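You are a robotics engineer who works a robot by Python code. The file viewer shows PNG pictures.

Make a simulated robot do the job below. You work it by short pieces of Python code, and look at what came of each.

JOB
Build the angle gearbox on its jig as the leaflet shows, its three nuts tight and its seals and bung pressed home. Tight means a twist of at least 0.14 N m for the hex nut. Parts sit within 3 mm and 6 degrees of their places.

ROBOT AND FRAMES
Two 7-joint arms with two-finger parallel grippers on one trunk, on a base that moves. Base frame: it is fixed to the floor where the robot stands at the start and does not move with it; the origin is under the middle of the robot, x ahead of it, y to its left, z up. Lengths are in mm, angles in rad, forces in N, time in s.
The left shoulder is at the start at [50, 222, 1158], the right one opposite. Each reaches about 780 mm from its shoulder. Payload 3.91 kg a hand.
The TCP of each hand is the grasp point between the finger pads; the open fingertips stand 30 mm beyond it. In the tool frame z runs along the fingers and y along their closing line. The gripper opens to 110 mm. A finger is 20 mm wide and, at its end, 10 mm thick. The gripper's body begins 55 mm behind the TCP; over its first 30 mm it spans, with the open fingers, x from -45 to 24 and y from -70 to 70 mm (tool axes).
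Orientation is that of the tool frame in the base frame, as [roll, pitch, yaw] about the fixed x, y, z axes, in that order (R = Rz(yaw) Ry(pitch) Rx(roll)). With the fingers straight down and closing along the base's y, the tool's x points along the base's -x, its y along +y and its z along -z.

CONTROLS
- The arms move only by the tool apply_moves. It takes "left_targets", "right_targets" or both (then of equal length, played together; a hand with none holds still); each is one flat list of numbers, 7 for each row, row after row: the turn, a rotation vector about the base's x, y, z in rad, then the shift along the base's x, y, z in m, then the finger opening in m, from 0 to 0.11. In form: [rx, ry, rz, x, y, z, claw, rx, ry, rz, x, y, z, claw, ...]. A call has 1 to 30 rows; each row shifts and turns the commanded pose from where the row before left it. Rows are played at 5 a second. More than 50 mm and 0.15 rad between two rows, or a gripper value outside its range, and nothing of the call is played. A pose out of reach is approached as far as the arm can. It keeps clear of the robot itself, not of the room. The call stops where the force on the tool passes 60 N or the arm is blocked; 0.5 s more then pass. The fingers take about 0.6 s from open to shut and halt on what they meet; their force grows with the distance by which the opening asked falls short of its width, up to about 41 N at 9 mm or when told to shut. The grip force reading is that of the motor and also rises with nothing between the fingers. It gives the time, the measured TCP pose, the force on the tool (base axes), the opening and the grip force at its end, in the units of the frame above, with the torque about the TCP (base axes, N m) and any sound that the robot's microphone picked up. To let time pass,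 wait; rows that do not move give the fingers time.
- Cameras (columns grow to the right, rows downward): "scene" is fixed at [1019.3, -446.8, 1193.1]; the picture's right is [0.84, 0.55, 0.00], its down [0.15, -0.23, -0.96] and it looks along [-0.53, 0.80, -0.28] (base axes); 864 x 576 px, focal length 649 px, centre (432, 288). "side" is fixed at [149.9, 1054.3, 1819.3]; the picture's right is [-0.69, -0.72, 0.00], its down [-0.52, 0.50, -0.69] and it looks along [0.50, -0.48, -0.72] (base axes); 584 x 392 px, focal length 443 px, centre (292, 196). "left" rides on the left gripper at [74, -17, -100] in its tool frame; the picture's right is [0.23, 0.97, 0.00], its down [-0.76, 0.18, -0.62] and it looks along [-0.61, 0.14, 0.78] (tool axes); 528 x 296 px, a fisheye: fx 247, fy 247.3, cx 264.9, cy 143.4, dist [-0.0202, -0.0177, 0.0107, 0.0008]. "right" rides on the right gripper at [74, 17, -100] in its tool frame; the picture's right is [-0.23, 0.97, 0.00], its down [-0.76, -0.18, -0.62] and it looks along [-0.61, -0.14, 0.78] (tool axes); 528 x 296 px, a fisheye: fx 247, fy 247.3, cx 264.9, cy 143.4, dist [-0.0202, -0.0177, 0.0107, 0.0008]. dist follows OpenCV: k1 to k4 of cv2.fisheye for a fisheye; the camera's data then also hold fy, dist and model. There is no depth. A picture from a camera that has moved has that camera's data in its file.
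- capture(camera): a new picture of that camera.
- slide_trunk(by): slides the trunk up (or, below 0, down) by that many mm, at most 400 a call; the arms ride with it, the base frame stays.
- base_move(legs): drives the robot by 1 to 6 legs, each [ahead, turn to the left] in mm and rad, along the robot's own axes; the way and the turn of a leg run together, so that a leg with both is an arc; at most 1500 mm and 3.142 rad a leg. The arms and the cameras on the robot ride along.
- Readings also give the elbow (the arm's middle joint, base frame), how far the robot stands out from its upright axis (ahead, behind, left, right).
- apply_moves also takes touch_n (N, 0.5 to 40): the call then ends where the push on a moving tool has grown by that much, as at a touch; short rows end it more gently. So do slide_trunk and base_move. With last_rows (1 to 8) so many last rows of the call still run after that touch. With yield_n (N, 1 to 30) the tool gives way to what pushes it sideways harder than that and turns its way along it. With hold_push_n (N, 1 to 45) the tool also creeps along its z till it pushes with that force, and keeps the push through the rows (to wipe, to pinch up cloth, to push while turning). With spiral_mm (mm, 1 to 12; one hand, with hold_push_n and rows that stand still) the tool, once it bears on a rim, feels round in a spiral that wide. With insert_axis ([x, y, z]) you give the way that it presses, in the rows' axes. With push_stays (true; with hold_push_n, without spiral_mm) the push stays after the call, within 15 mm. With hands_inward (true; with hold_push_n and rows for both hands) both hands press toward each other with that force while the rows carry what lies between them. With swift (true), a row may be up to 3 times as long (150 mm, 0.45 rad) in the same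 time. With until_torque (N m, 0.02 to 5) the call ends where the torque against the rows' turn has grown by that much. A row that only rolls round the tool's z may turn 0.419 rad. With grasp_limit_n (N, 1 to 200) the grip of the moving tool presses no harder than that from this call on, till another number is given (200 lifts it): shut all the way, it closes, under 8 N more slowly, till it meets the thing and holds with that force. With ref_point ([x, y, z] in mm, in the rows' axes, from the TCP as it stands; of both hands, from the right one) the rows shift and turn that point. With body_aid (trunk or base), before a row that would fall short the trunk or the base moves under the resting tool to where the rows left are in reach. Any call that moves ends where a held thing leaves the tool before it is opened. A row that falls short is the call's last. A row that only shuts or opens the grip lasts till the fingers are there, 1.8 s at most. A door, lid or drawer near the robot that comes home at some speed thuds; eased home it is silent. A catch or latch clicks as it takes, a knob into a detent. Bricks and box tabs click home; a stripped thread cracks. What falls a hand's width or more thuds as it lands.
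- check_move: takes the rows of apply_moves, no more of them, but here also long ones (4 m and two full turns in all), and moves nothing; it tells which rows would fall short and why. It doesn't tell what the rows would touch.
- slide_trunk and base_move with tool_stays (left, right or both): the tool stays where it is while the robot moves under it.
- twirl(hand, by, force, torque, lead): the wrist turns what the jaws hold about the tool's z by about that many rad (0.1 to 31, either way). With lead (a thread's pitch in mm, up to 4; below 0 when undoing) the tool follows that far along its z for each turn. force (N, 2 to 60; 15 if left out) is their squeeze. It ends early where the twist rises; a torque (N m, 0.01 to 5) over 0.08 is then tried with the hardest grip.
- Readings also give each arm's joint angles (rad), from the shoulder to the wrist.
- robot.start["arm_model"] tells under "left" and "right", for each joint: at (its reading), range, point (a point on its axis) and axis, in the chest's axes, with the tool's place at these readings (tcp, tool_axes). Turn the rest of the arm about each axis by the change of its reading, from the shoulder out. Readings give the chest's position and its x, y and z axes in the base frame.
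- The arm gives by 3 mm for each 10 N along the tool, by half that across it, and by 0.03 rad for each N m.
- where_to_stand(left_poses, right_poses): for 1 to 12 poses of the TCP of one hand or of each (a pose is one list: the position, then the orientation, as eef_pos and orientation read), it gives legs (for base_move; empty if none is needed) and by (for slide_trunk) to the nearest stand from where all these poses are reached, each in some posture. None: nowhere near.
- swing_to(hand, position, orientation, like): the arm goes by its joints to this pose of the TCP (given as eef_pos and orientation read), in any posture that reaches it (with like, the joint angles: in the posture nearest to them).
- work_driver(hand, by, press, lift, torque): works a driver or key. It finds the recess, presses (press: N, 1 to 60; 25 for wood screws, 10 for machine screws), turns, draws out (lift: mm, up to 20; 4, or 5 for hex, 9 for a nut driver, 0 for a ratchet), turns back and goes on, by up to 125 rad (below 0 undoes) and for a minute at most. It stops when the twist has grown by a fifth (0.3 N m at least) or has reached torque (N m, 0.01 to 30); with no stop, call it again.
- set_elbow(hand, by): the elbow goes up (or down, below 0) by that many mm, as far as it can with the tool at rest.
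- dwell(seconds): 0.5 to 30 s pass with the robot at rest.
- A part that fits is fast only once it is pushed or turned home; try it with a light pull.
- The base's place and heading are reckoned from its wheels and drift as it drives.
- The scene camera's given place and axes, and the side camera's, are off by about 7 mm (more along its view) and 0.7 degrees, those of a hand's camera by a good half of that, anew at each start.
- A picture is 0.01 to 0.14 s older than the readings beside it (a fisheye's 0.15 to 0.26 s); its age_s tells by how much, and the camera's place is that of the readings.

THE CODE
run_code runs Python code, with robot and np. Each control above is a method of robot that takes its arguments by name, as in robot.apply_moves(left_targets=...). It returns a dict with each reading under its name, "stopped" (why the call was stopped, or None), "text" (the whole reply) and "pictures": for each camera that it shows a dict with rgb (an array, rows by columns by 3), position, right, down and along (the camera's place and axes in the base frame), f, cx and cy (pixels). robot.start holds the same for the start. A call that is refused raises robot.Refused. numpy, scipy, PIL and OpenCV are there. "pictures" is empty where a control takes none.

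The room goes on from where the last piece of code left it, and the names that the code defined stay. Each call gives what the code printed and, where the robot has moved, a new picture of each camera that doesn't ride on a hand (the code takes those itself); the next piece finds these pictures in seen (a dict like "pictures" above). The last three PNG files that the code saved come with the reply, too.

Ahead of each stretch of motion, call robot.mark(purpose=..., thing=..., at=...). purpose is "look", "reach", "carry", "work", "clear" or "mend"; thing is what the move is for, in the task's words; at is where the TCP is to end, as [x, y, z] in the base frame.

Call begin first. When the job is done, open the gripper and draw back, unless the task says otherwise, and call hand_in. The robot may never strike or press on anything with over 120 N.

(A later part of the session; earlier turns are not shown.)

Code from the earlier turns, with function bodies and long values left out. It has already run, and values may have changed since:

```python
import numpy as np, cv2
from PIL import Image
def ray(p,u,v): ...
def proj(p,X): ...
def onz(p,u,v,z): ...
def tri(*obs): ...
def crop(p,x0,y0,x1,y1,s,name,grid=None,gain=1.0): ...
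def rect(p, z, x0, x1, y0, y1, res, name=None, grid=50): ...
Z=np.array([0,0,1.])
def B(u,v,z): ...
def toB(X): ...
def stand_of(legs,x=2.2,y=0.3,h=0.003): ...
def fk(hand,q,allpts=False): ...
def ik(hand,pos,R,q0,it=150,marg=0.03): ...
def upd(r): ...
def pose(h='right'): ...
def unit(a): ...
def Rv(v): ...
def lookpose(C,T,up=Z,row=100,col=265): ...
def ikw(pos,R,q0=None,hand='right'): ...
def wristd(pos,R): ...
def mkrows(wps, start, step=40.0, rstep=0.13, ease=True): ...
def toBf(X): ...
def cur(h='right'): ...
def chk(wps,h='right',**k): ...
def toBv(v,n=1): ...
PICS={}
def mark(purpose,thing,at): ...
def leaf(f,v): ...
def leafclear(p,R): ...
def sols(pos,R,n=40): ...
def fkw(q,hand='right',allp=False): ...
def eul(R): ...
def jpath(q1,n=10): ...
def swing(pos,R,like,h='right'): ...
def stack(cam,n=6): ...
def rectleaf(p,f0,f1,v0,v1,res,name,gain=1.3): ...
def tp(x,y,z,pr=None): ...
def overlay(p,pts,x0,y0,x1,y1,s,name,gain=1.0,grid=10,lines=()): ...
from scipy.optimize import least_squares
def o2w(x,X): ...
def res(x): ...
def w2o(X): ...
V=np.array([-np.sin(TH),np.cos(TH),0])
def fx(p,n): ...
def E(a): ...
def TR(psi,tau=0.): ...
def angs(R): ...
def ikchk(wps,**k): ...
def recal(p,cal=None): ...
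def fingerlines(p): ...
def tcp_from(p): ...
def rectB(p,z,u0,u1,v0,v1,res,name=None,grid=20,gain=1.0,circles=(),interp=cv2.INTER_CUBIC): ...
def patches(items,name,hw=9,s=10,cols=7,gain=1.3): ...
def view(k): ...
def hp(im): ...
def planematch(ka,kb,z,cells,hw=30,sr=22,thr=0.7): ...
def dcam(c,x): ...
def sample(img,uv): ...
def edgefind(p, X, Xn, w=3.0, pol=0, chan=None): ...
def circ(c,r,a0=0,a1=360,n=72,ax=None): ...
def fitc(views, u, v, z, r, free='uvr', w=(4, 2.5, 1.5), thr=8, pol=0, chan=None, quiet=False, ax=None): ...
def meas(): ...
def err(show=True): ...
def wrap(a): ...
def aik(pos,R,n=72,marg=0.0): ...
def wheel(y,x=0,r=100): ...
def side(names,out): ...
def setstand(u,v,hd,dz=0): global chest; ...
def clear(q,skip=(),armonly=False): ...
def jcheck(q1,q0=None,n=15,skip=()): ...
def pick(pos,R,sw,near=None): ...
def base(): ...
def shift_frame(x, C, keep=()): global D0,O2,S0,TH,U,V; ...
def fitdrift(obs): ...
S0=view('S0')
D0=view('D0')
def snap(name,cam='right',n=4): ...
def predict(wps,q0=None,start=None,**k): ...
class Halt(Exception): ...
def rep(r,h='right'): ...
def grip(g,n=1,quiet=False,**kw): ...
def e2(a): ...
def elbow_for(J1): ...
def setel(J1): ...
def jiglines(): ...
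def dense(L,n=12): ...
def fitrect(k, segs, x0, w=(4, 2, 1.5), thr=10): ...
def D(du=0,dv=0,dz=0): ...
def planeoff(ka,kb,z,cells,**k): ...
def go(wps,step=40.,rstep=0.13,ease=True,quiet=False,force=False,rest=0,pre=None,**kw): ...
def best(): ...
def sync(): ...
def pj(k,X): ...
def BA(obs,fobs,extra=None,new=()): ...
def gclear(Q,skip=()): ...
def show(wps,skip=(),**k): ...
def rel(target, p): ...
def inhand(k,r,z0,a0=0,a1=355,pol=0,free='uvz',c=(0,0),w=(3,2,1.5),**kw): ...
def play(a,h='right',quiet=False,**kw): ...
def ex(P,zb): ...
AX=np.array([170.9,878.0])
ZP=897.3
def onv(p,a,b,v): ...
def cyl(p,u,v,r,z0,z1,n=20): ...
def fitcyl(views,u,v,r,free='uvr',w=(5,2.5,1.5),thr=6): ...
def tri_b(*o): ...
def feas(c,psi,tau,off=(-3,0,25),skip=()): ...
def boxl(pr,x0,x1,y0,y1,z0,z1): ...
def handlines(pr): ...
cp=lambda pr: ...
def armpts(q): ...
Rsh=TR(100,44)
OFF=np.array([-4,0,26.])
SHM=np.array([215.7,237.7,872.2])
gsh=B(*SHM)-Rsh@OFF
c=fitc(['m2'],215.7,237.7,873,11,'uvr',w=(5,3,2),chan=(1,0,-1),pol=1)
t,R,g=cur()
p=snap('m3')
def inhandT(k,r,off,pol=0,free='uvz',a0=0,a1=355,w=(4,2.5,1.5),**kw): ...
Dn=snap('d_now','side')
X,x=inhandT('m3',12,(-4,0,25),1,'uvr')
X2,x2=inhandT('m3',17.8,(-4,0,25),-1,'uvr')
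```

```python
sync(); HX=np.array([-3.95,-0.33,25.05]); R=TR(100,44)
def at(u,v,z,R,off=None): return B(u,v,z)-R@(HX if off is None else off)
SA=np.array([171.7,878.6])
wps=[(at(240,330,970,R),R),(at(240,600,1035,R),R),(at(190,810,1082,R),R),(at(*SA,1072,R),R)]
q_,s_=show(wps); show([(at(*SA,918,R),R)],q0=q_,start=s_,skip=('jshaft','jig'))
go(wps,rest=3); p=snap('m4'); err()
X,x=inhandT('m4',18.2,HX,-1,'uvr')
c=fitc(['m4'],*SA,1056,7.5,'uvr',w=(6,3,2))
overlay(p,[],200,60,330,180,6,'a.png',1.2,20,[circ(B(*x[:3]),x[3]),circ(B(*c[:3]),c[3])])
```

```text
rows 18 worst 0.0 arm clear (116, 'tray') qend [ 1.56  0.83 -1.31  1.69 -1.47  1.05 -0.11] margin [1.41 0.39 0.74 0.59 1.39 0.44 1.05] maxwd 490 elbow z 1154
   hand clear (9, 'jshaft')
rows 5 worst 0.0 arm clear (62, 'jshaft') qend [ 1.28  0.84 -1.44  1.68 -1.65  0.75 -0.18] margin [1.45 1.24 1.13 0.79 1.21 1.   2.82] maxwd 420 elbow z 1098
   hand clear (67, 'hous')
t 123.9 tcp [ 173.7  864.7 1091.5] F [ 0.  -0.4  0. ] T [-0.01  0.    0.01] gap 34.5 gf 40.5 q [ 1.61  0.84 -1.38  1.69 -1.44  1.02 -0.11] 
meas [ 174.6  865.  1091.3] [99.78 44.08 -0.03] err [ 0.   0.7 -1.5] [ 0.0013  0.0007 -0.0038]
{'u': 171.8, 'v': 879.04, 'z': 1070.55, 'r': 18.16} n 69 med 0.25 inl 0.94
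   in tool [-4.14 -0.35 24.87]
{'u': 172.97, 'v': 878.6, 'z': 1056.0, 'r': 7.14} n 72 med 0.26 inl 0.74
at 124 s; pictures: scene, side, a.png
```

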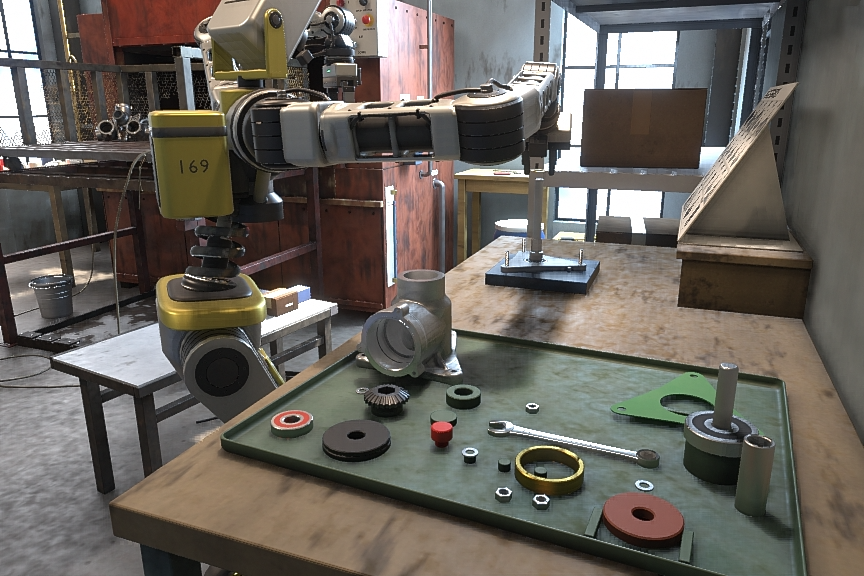

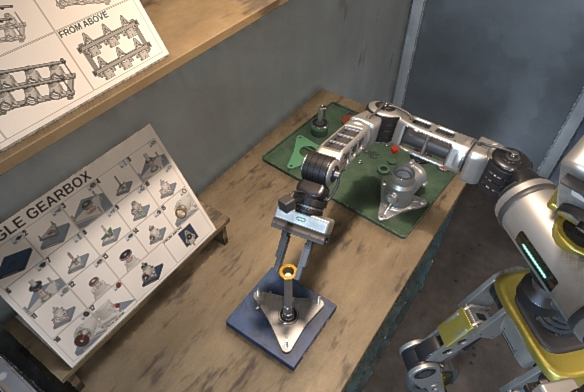

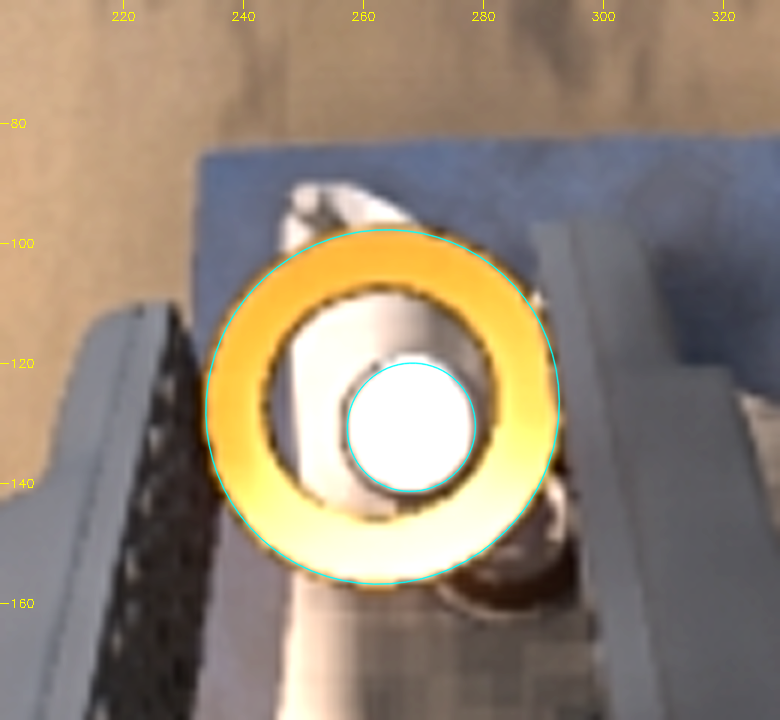

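```python
t,R,g=cur(); t1=t+D(0.8,-0.3)
go([(t1-20*Z,R),(t1-124*Z,R)],step=14,rest=2); p=snap('m5'); err()
X,x=inhandT('m5',18.2,HX,-1,'uvr',a0=170,a1=390)
fitcyl([('m5',960,1020)],172,878.6,8.4,'uv')
overlay(p,[],150,0,380,200,4,'a.png',1.2,20,[circ(B(*x[:3]),x[3]),circ(B(171.7,878.6,937.4),9.8),circ(B(171.7,878.6,1056),8.4)])
```

```text
t 126.2 tcp [174.1 862.7 968.2] F [-0.3  0.5  0.7] T [-0.01  0.01 -0.04] gap 34.5 gf 41.6 q [ 1.37  0.86 -1.46  1.71 -1.6   0.78 -0.15] 
meas [174.  862.7 968.3] [99.8  44.12  0.04] err [-1.4 -1.4 -0.5] [ 0.0021 -0.0004 -0.0035]
{'u': 171.29, 'v': 876.71, 'z': 947.55, 'r': 18.14} n 67 med 0.26 inl 0.91
   in tool [-4.16 -0.28 24.84]
{'u': 172.49, 'v': 879.2, 'r': 8.4} 36 0.27
at 126 s; pictures: scene, side, a.png
```

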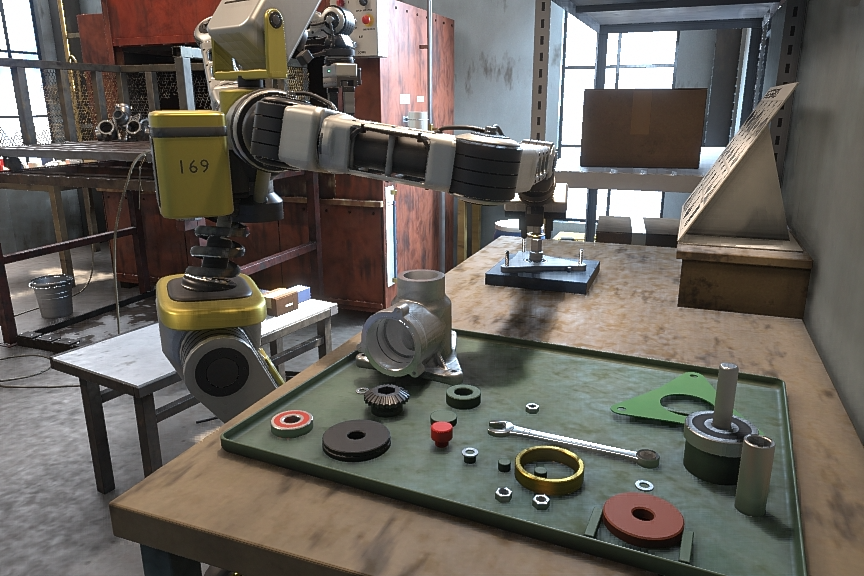

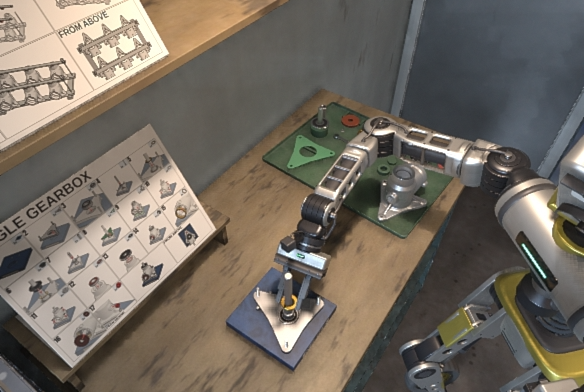

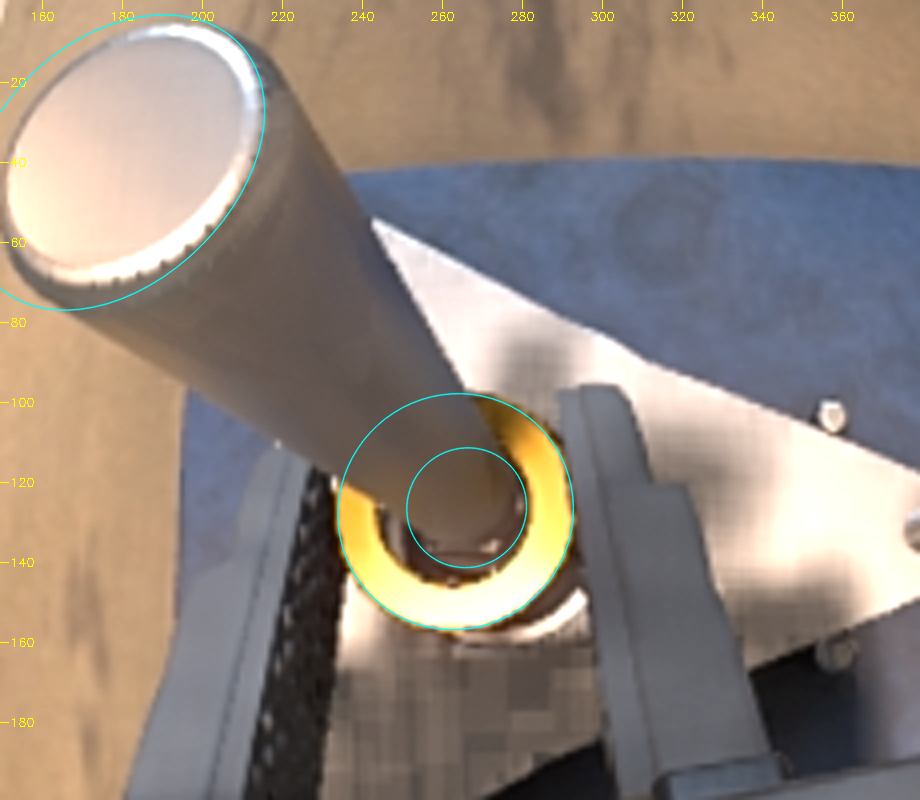

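```python
t,R,g=cur(); t1=t+D(0.5,1.8)
go([(t1-3*Z,R)],quiet=True)
r=go([(t1-38*Z,R)],step=4,ease=False,touch_n=3); p=snap('m6'); err()
X,x=inhandT('m6',18.2,HX,-1,'uvr',a0=190,a1=380)
Sn=snap('s_now','scene'); crop(Sn,500,215,580,280,9,'b.png',gain=1.3); crop(p,200,70,330,180,5,'a.png',20,1.2); side(['a.png','b.png'],'c.png')
```

```text
t 129.2 tcp [176.3 865.4 933.7] F [-0.6 -0.4  0.9] T [ 0.03 -0.04  0.  ] gap 34.5 gf 41.1 q [ 1.32  0.84 -1.5   1.67 -1.62  0.71 -0.19] stopped in row 9 (right hand): the force on the tool changed by as much as was asked; the commanded pose now lies on the row's line, as far along as the tool got
meas [176.3 864.8 934.4] [99.84 44.15  0.01] err [ 0.4 -1.   0.7] [ 0.0026  0.0003 -0.0028]
{'u': 173.56, 'v': 878.61, 'z': 913.68, 'r': 17.96} n 72 med 0.24 inl 0.92
   in tool [-4.36 -0.33 24.65]
at 129 s; pictures: scene, side, c.png
```

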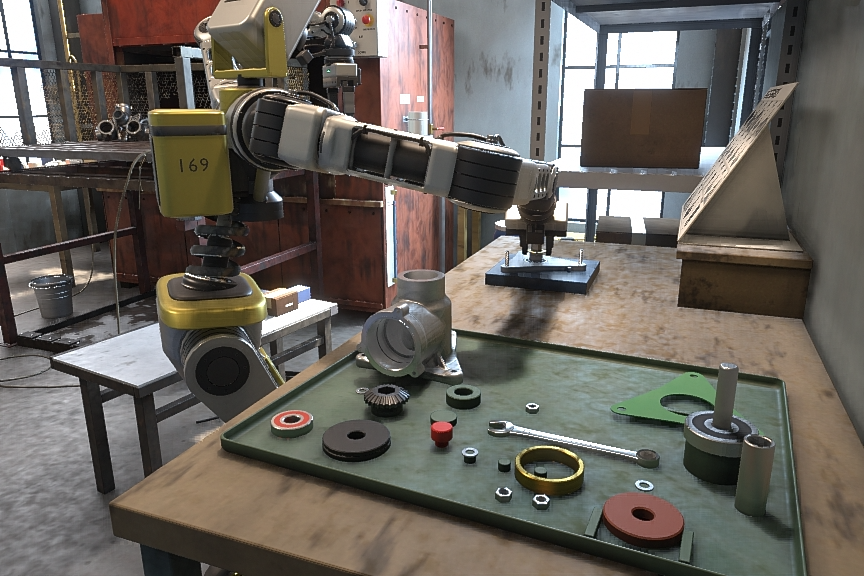

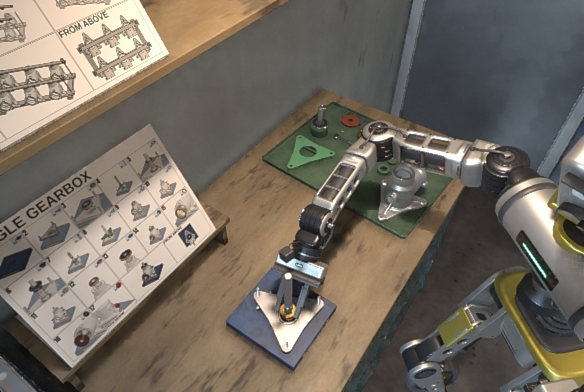

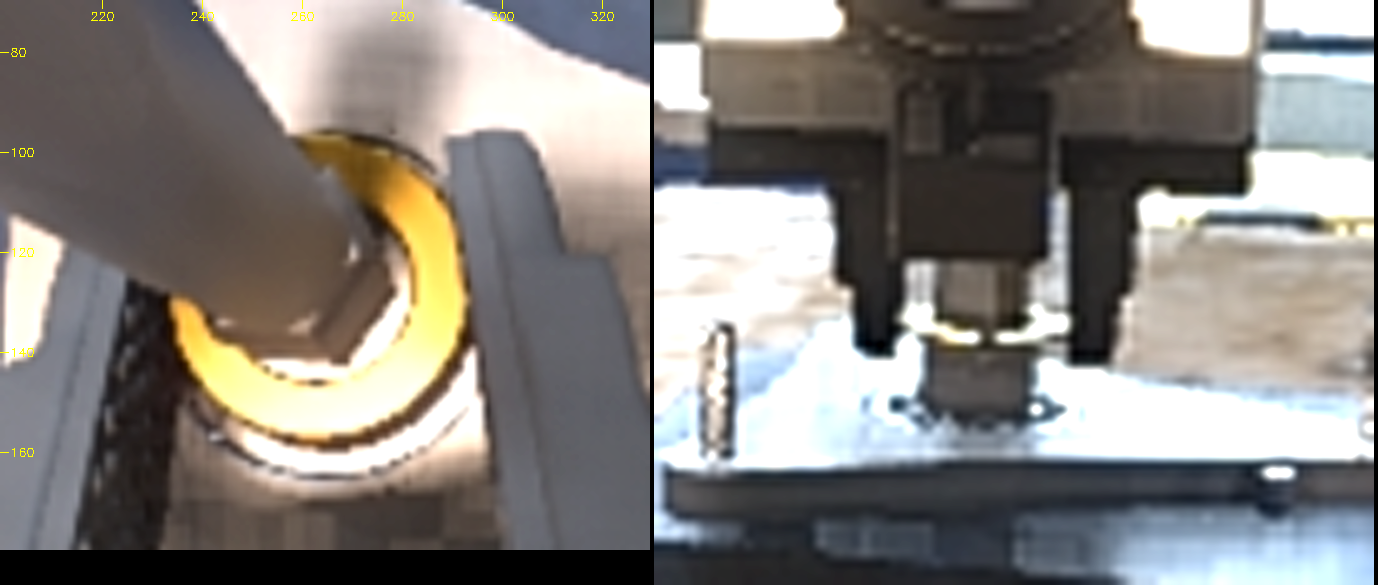

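```python
crop(p,232,105,292,152,16,'a.png',5,1.1)
cb=fitc([('m6',-130,-40)],171.7,878.6,ZP-0.4,20.05,'uv',pol=1,w=(4,3,2))
for z,pts in((912.8,[(267.7,142.0),(279.0,127.5),(249.5,140)]),(937,[(262.3,133),(273.5,117.5),(242.5,134)])):
    P_=np.array([toBf(onz(p,*q,z))[:2] for q in pts]); print(P_.round(1),np.degrees(np.arctan2(*(P_[1]-P_[0])[::-1])).round(1),np.degrees(np.arctan2(*(P_[0]-P_[2])[::-1])).round(1),(P_[1]+P_[2]-P_[0]).round(1))
```

```text
{'u': 172.36, 'v': 879.23, 'z': 896.9, 'r': 20.05} n 72 med 0.21 inl 0.94
[[176.5 869.7]
 [183.4 878.4]
 [165.3 871. ]] 51.9 -6.6 [172.1 879.7]
[[177.2 872.2]
 [182.9 880. ]
 [166.9 871.8]] 54.1 2.1 [172.6 879.7]
at 129 s; pictures: a.png
```

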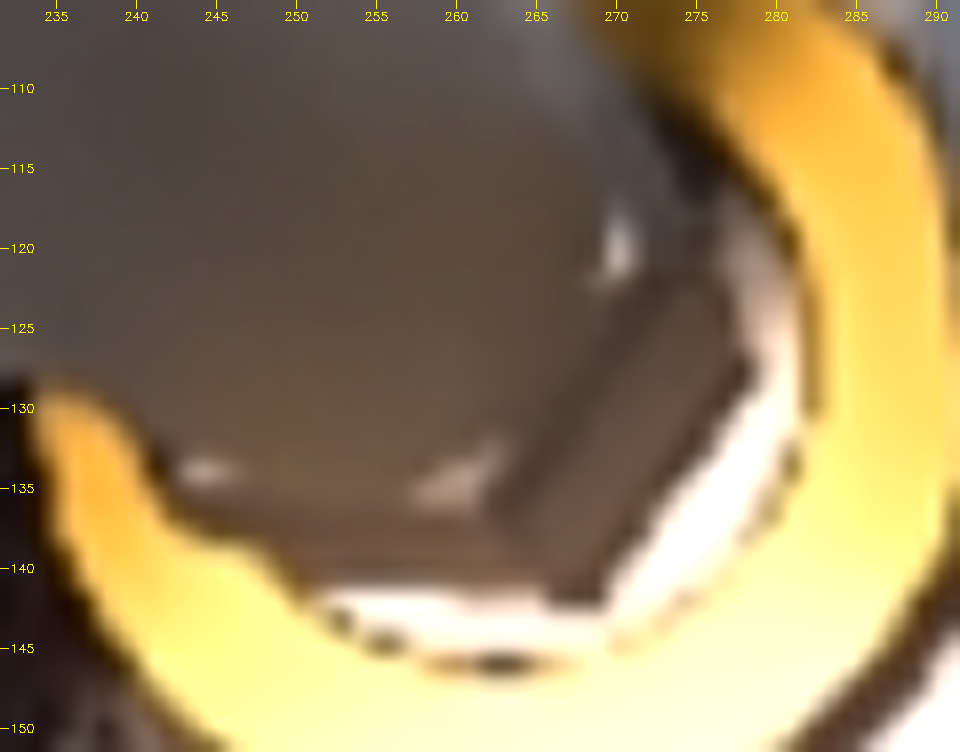

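```python
t,R,g=cur(); go([(t+D(-1.3,0.8,0.3),R)],quiet=True); mark('clear','brass shim',t-50*V); grip(52); p=snap('m7')
X,x=inhandT('m7',18.2,HX,-1,'uvr',a0=190,a1=380); cb=fitc([('m7',-130,-40)],171.7,878.6,ZP-0.4,20.05,'uv',pol=1,w=(4,3,2))
ims=[rectB(view(k),888,115,175,212,272,0.12,grid=10,gain=g_) for k,g_ in(('m1',1.6),('m3',1.8),('S0',1.6))]; Image.fromarray(np.hstack(ims)).save('a.png')
crop(S0,358,378,414,420,10,'b.png',5,1.8); crop(p,200,70,330,180,4,'d.png',20,1.2); side(['b.png','d.png'],'c.png')
```

```text
t 130.2 tcp [175.1 866.7 934.4] F [-0.2 -0.2 -0.2] T [-0.   -0.01 -0.02] gap 51.9 gf 0.1 q [ 1.32  0.84 -1.5   1.67 -1.63  0.71 -0.18] 
{'u': 171.78, 'v': 879.3, 'z': 915.22, 'r': 18.07} n 72 med 0.2 inl 0.9
   in tool [-4.21 -0.16 24.8 ]
{'u': 171.65, 'v': 879.22, 'z': 896.9, 'r': 20.05} n 72 med 0.2 inl 0.97
at 130 s; pictures: scene, side, a.png, c.png
```

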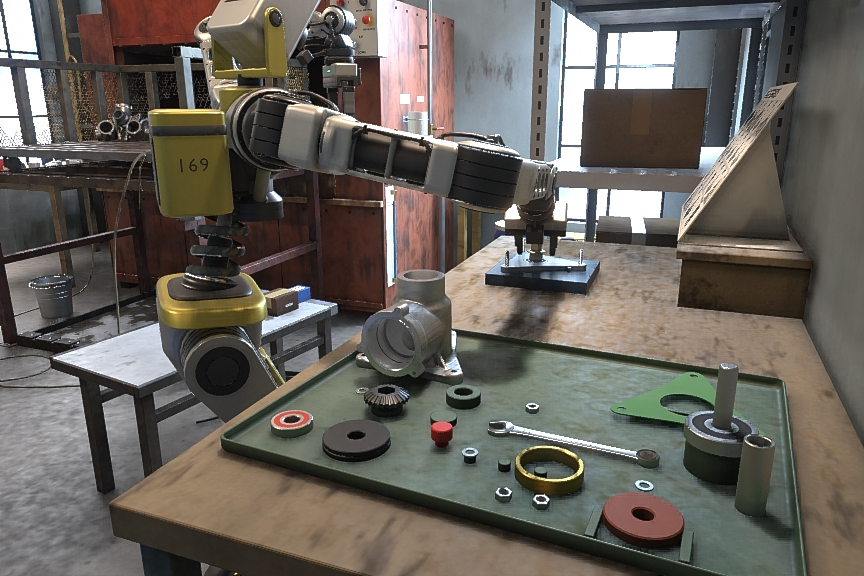

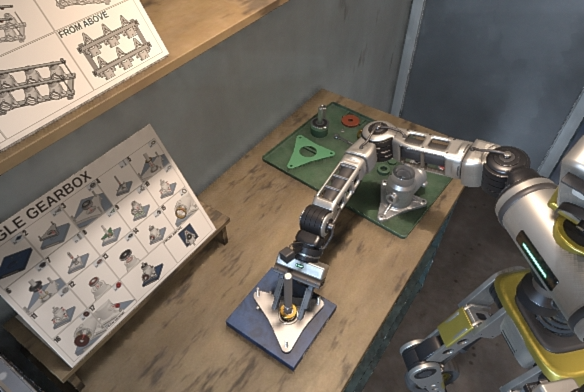

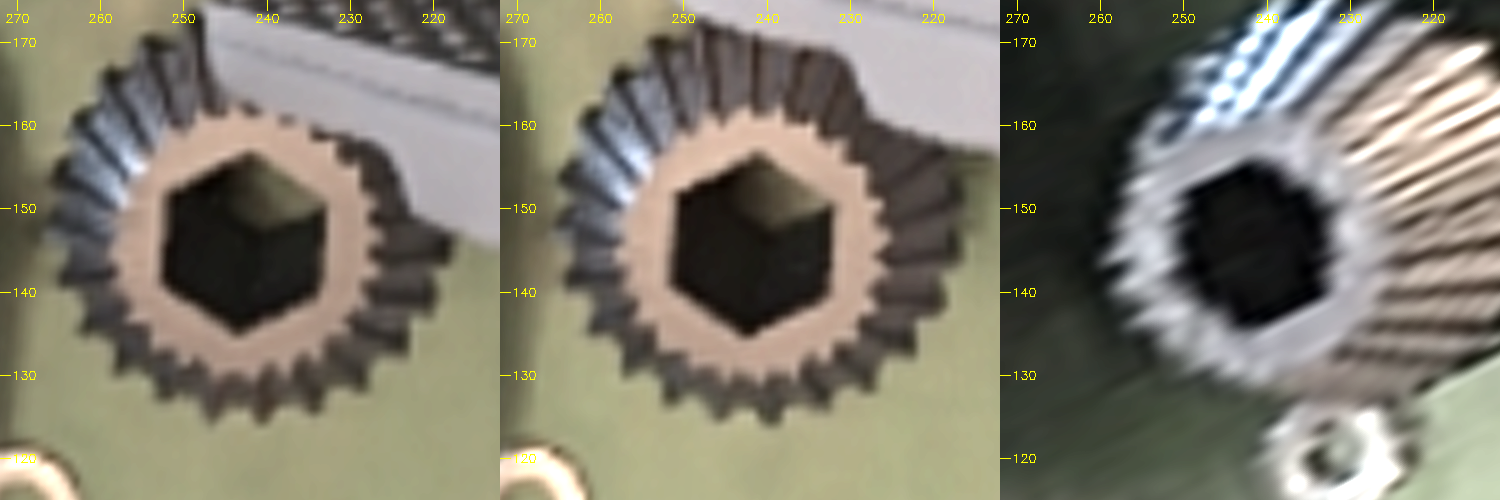

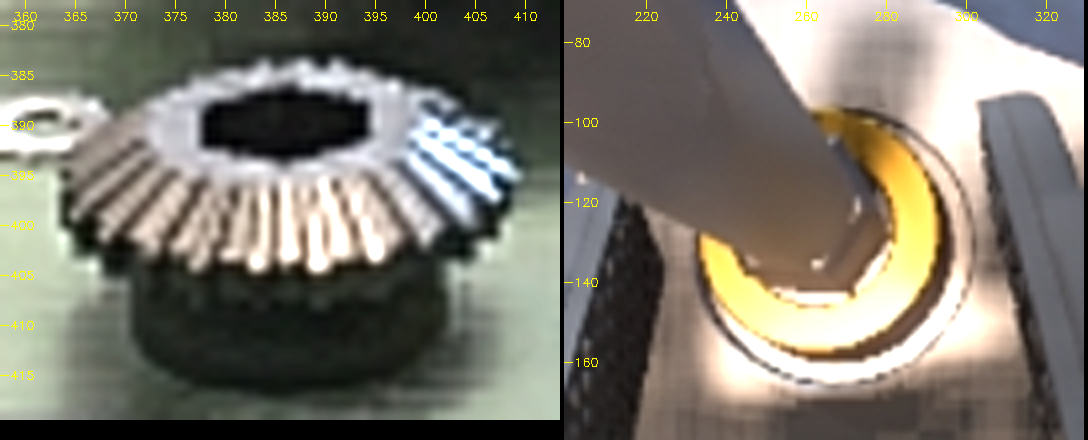

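```python
t,R,g=cur(); GE=np.array([145.8,242.2,880.5]); OFFG=np.array([-2,0,21.]); Rg=TR(100,44); gg=B(*GE)-Rg@OFFG
wps=[(t+D(4,-22,32),R,54),(B(235,600,1000),Rg,60),(B(235,300,985),Rg,62),(gg+D(25,-15,55),Rg,62),(gg+35*Z,Rg,62)]
q_,s_=show(wps,skip=('jshaft','jig')); show([(gg,Rg,62)],q0=q_,start=s_,step=15)
mark('reach','bevel gear',gg); go(wps,rest=3); p=snap('g1'); err()
def fithex(k,u,v,z,af,ang,free=(0,1,3,4),pol=1,w=(3,2,1.5),sides=range(6),thr=8):
    p=view(k); x=np.array([u,v,z,af,ang],float)
    def model(x,i,off=0):
        a=x[4]+60*i; c0=e2(a)*(x[3]+off)/np.sqrt(3); c1=e2(a+60)*(x[3]+off)/np.sqrt(3)
        return np.array([B(*(x[:2]+c0+(c1-c0)*s),x[2]) for s in np.linspace(.2,.8,8)])
    for ww in w:
        Es=[edgefind(p,model(x,i),model(x,i,1),ww,pol) for i in sides]
        def res(y):
            z_=x.copy(); z_[list(free)]=y; return np.concatenate([((proj(p,model(z_,i))-e)*n).sum(1)[st>thr] for i,(e,n,st) in zip(sides,Es)])
        s=least_squares(res,x[list(free)],loss='cauchy',f_scale=.4); x[list(free)]=s.x
    print('hex',k,x.round(2),len(s.fun),np.median(np.abs(s.fun)).round(2)); return x
for k in('m3','g1'): hx=fithex(k,145.8,242.2,888,19.6,-3.5,w=(5,3,2,1.5))
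```

```text
rows 19 worst 0.1 arm clear (72, 'jshaft') qend [ 1.43  2.39 -1.89  1.52 -0.71  1.48 -2.06] margin [1.53 0.18 0.68 0.56 1.27 0.43 0.94] maxwd 480 elbow z 1114
   hand clear (14, 'hous')
rows 3 worst 0.3 arm clear (68, 'tray') qend [ 1.5   2.35 -2.    1.47 -0.73  1.43 -2.11] margin [1.47 0.19 0.57 1.01 2.13 0.55 0.89] maxwd 461 elbow z 1163
   hand clear (28, 'cup')
t 134.7 tcp [148.6 227.7 933.5] F [ 0.3 -0.2  0.4] T [ 0.01  0.02 -0.02] gap 61.9 gf 0.0 q [ 1.44  2.4  -1.87  1.52 -0.72  1.5  -2.04] 
meas [148.4 227.  934. ] [99.8  43.94 -0.13] err [ 0.3 -2.3  2. ] [-0.0015  0.002  -0.0035]
hex m3 [145.57 241.7  888.    19.25  -4.45] 48 0.12
hex g1 [146.62 242.12 888.    19.38  -3.95] 48 0.12
at 135 s; pictures: scene, side
```

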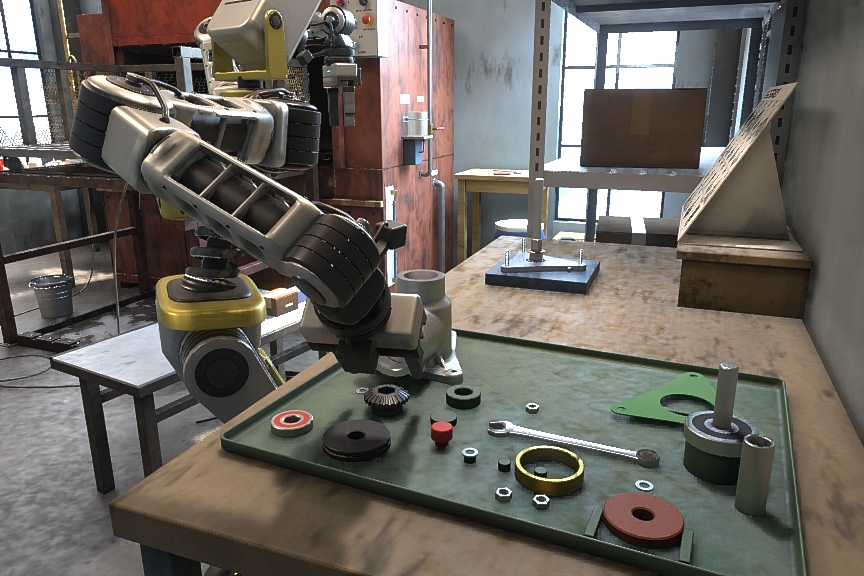

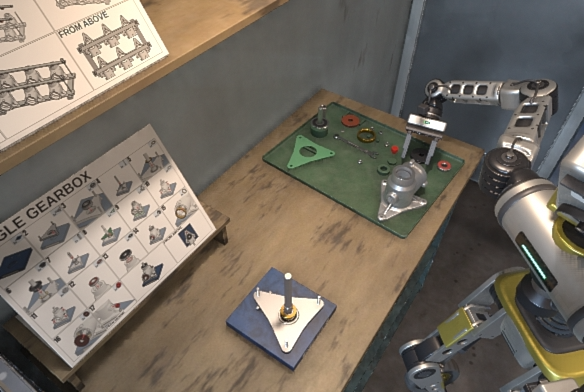

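```python
gg=B(146.1,241.9,881)-Rg@OFFG+D(0,1.0,-0.5)
go([(gg,Rg,60)],step=13); grip(0)
mark('carry','bevel gear',B(*AX,950)); go([(gg+40*Z,Rg)],step=18,rest=2); p=snap('g2'); err()
t,R=p['tcp']; c0=toBf(t+R@OFFG+7.3*Z); hx=fithex('g2',*c0,19.4,-4,w=(5,3,2,1.5)); hz=fithex('g2',*c0,19.4,-4,free=(0,1,2,4),w=(5,3,2,1.5)); print('in tool',R.T@(B(*hx[:3])-t),angs(R))
rectB(p,hx[2],hx[0]-38,hx[0]+38,hx[1]-38,hx[1]+38,0.12,'a.png',grid=10,gain=1.5)
```

```text
t 135.9 tcp [148.9 228.3 896.6] F [-0.2 -0.3 -0.6] T [-0.   -0.01 -0.04] gap 60.0 gf 0.0 q [ 1.51  2.36 -1.99  1.47 -0.74  1.44 -2.09] 
t 136.9 tcp [148.9 228.4 896.8] F [-0.7 -0.1  0.2] T [-0.02 -0.03 -0.03] gap 48.3 gf 40.9 q [ 1.51  2.36 -1.99  1.48 -0.74  1.44 -2.09] 
t 138.0 tcp [148.  228.7 936.8] F [-0.3 -0.2 -1.5] T [0.   0.   0.01] gap 48.3 gf 41.5 q [ 1.49  2.41 -1.87  1.52 -0.76  1.51 -2.02] 
meas [149.6 227.8 938.9] [99.92 43.95 -0.19] err [ 1.2 -2.1  1.9] [-0.0014  0.0031 -0.0014]
hex g2 [146.87 242.47 929.7   19.57  -3.12] 48 0.11
hex g2 [147.09 242.27 930.9   19.4   -3.12] 48 0.11
in tool [ 4.31038819 -0.09351061 16.94414365] (np.float64(99.92), np.float64(43.95), np.float64(-0.19))
at 138 s; pictures: scene, side, a.png
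```

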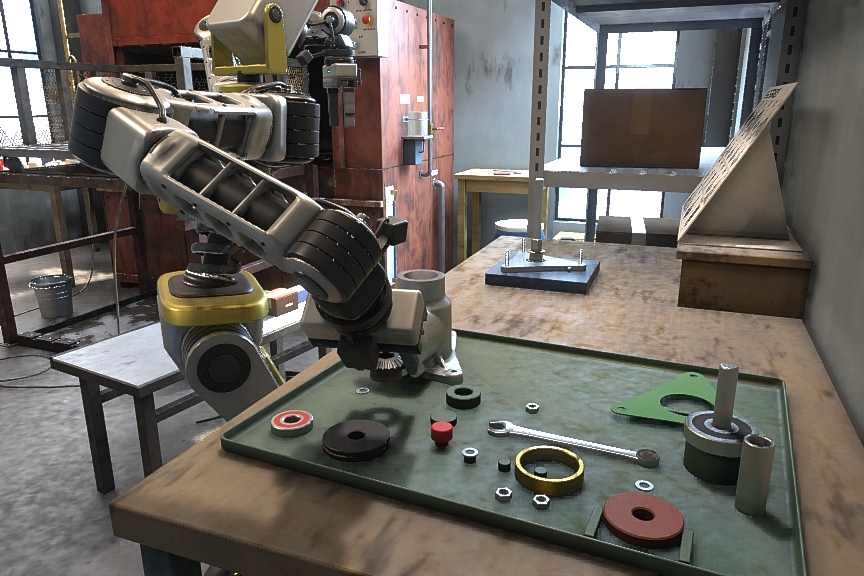

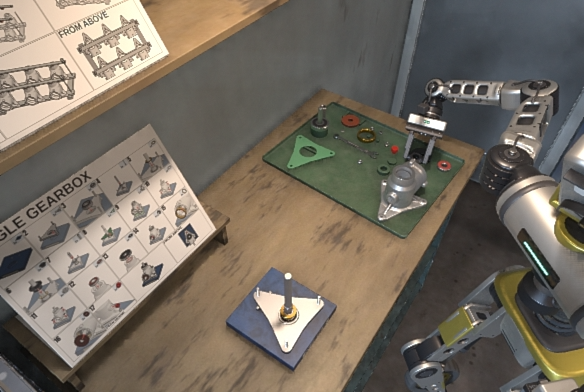

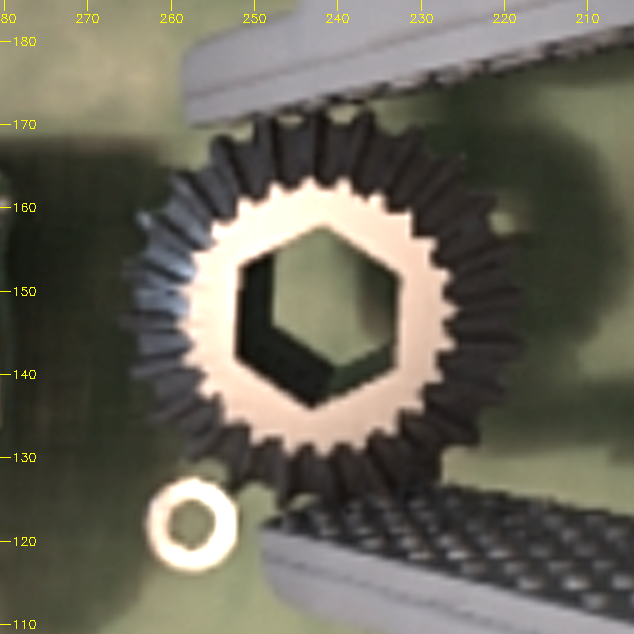

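```python
sync(); HX=np.array([4.45,-0.1,16.6]); R=TR(97,44); SA=np.array([172.3,878.9])
t,R0,g=cur()
wps=[(t+D(45,-10,40),R0),(at(255,330,1000,R),R),(at(245,600,1050,R),R),(at(190,810,1098,R),R),(at(*SA,1089,R),R)]
q_,s_=show(wps,skip=('jshaft',)); show([(at(*SA,940,R),R)],q0=q_,start=s_,skip=('jshaft','jig'))
go(wps,rest=3); p=snap('g3'); err()
t,R=p['tcp']; hx=fithex('g3',*toBf(t+R@HX),19.5,-6,w=(4,2,1.5)); print('in tool',R.T@(B(*hx[:3])-t))
overlay(p,[],215,90,315,185,8,'a.png',1.2,10,[circ(B(*SA,1056),7.1)])
```

```text
rows 20 worst 0.0 arm clear (114, 'hous') qend [ 1.47  0.83 -1.2   1.73 -1.58  1.11 -0.02] margin [1.49 0.21 0.74 0.56 1.28 0.38 0.99] maxwd 486 elbow z 1149
   hand clear (48, 'hside')
rows 5 worst 0.0 arm clear (58, 'hous') qend [ 1.2   0.84 -1.32  1.72 -1.76  0.81 -0.08] margin [1.53 1.24 1.24 0.76 1.1  0.94 2.92] maxwd 412 elbow z 1090
   hand clear (58, 'hous')
t 142.7 tcp [ 176.2  867.8 1099.8] F [ 0.3  0.5 -2.5] T [-0.06 -0.03  0.  ] gap 48.3 gf 41.3 q [ 1.47  0.81 -1.2   1.7  -1.58  1.1  -0.03] 
meas [ 174.9  868.1 1100.1] [96.99 43.84 -0.01] err [0.7 3.8 2.3] [-0.0028 -0.0001 -0.0002]
hex g3 [ 173.11  882.7  1091.23   19.64   -6.79] 40 0.12
in tool [ 4.4349009  -0.01302743 16.58547077]
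at 143 s; pictures: scene, side, a.png
```

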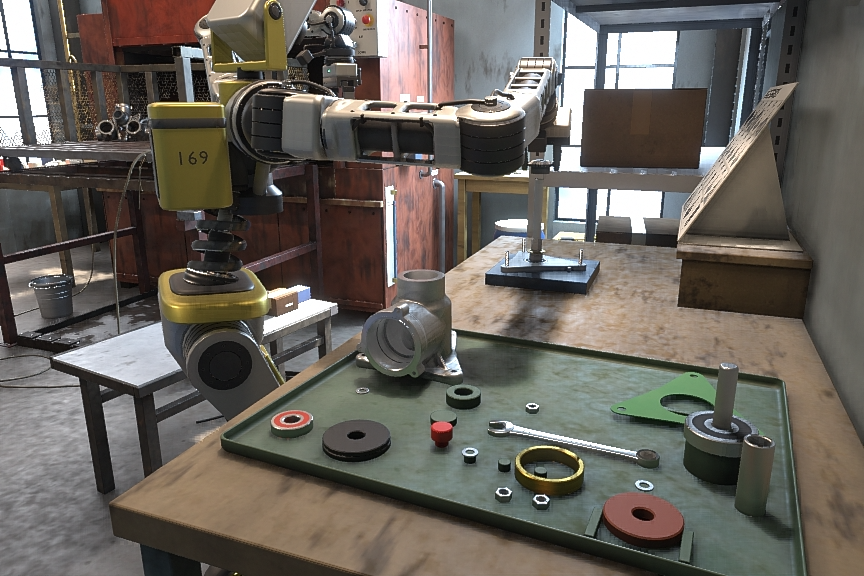

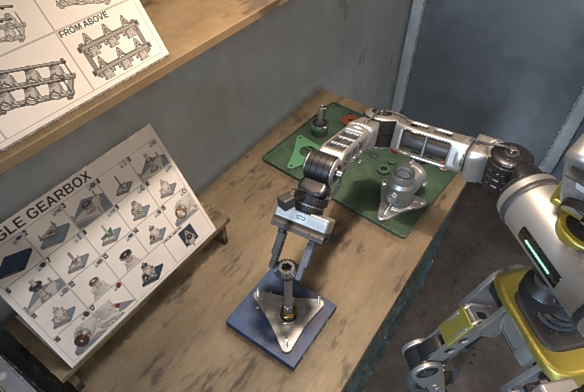

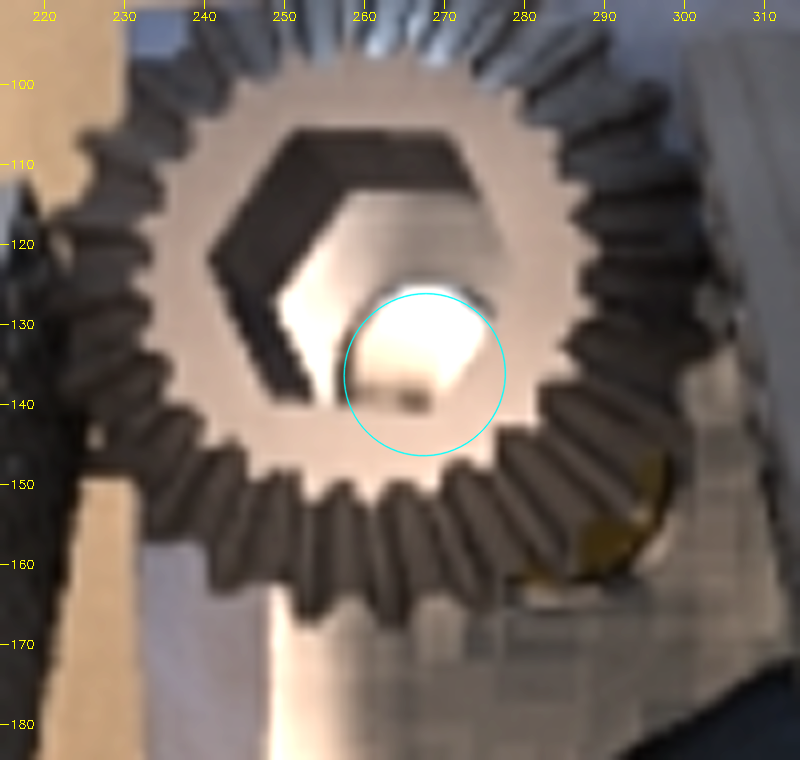

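```python
t,R,g=cur(); t1=t+D(-0.7,-3.2,-7); go([(t1,R)],step=4,ease=False,rest=2); p=snap('g4'); err()
t_,R_=p['tcp']; hx=fithex('g4',*toBf(t_+R_@HX),19.5,-6,w=(4,2,1.5))
c=fitc([('g4',70,190)],172.4,879.5,1056,7.3,'uv',pol=-1,w=(3,2,1.5))
overlay(p,[],230,95,300,155,9,'a.png',1.2,10,[circ(B(*c[:3]),7.3),circ(B(hx[0],hx[1],1056),7.3)])
```

```text
t 143.8 tcp [ 173.7  863.5 1090.2] F [ 0.4 -1.  -1.4] T [-0.05 -0.03  0.04] gap 48.3 gf 41.3 q [ 1.45  0.83 -1.21  1.73 -1.59  1.09 -0.02] 
meas [ 174.2  862.8 1091.2] [96.87 43.83  0.07] err [0.7 1.7 0.3] [-0.0028 -0.0016 -0.0023]
hex g4 [ 172.43  877.36 1082.3    19.61   -5.69] 36 0.11
{'u': 174.75, 'v': 878.6, 'z': 1056.0, 'r': 7.3} n 72 med 0.14 inl 1.0
at 144 s; pictures: scene, side, a.png
```

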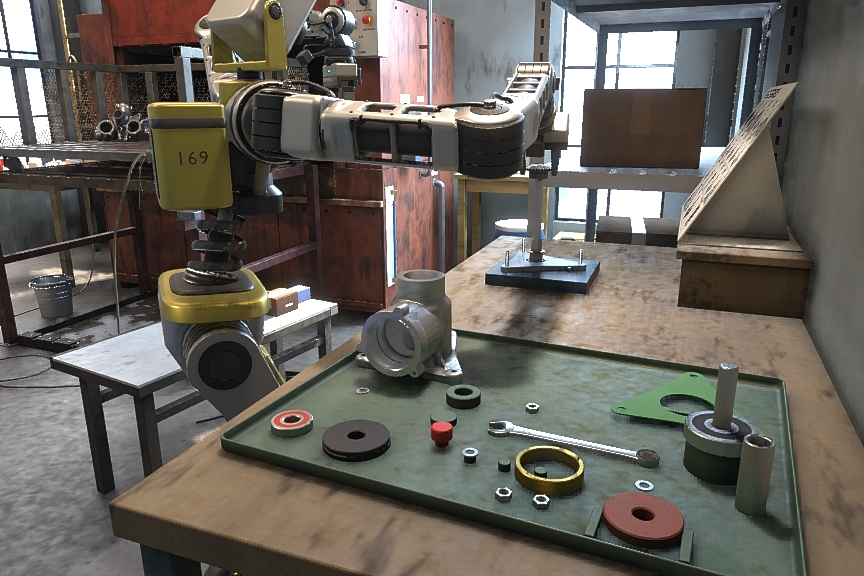

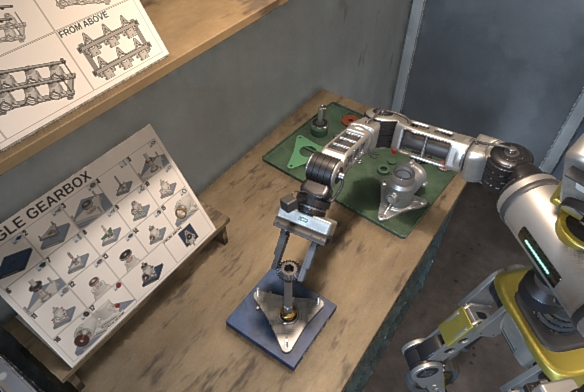

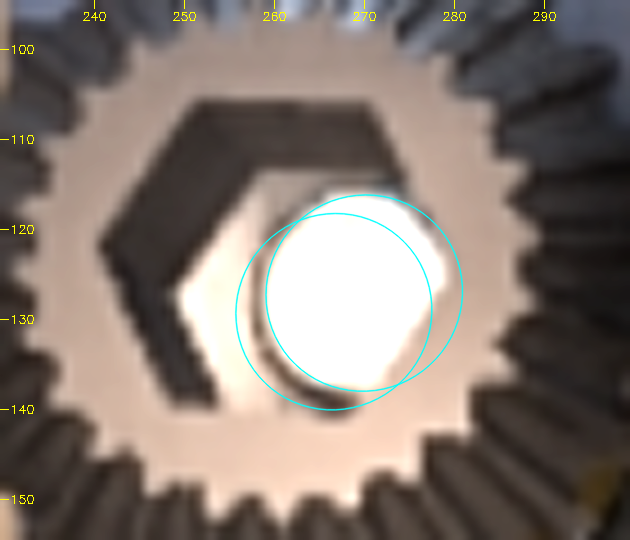

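```python
t,R,g=cur(); t1=t+D(1.9,1.0,0); go([(t1,R)],quiet=True)
r=go([(t1-30*Z,R)],step=5,ease=False,touch_n=4,rest=1); p=snap('g5'); err()
t_,R_=p['tcp']; hx=fithex('g5',*toBf(t_+R_@HX),19.5,-6,w=(4,2,1.5))
c=fitc(['g5'],hx[0],hx[1],1056,7.2,'uvr',pol=-1,w=(4,2,1.5))
overlay(p,[],230,95,300,155,9,'a.png',1.0,10,[circ(B(*c[:3]),c[3])])
```

```text
t 146.0 tcp [ 175.3  864.5 1060.2] F [-0.  -0.1 -2.1] T [-0.06  0.01  0.06] gap 48.3 gf 40.5 q [ 1.39  0.84 -1.23  1.74 -1.63  1.03 -0.04] 
meas [ 175.   864.1 1060.9] [97.04 43.97  0.02] err [-0.4  2.   0.1] [-0.0004 -0.0003  0.0007]
hex g5 [ 173.13  878.84 1052.09   19.63   -5.91] 46 0.13
{'u': 173.14, 'v': 879.49, 'z': 1056.0, 'r': 7.2} n 72 med 0.21 inl 1.0
at 146 s; pictures: scene, side, a.png
```

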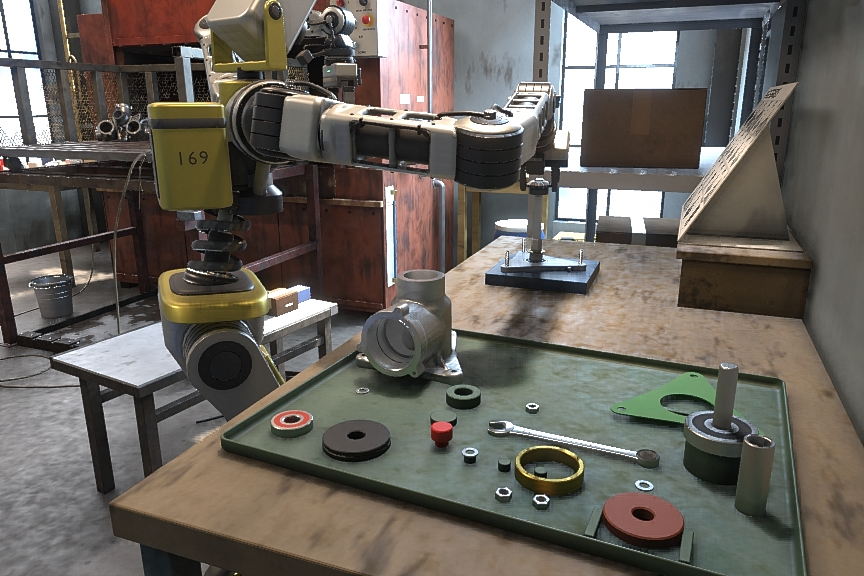

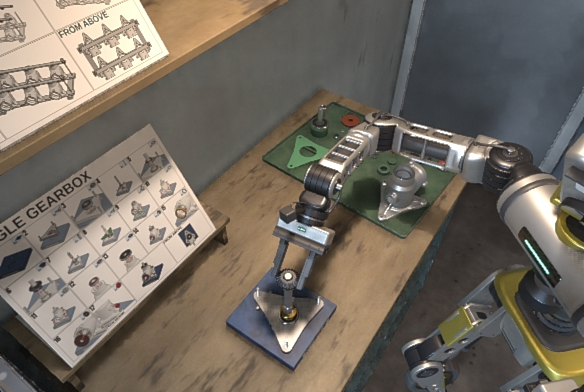

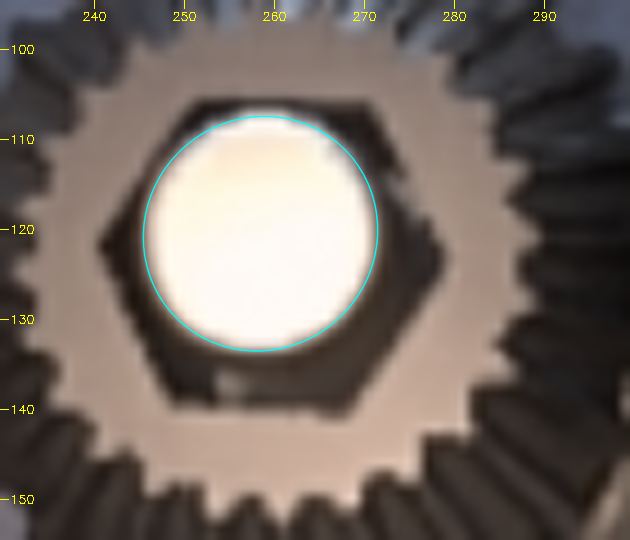

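```python
t,R,g=cur(); t1=t+D(-0.6,0.5,-84); go([(t1,R)],step=14)
r=go([(t1-33*Z,R)],step=4,ease=False,touch_n=5); p=snap('g6'); err()
t_,R_=p['tcp']; print('gear top',toB(t_+R_@HX))
Sn=snap('s_now','scene'); crop(Sn,500,215,580,280,9,'b.png',gain=1.3); crop(p,200,70,330,180,5,'a.png',20,1.2); side(['a.png','b.png'],'c.png')
```

```text
t 147.8 tcp [175.7 865.  975.4] F [ 0.6 -0.5 -2.6] T [-0.04  0.01  0.  ] gap 48.3 gf 40.2 q [ 1.23  0.84 -1.27  1.73 -1.74  0.88 -0.07] 
t 150.3 tcp [176.3 864.2 948.8] F [-2.3  1.6 -0.4] T [0.05 0.04 0.04] gap 48.3 gf 40.9 q [ 1.18  0.83 -1.28  1.71 -1.76  0.83 -0.1 ] stopped in row 9 (right hand): the force on the tool changed by as much as was asked; the commanded pose now lies on the row's line, as far along as the tool got
meas [175.3 864.6 949.1] [97.29 44.02 -0.12] err [0.5 2.  0.3] [0.0001 0.0021 0.0051]
gear top [173.3 879.2 940.3]
at 150 s; pictures: scene, side, c.png
```

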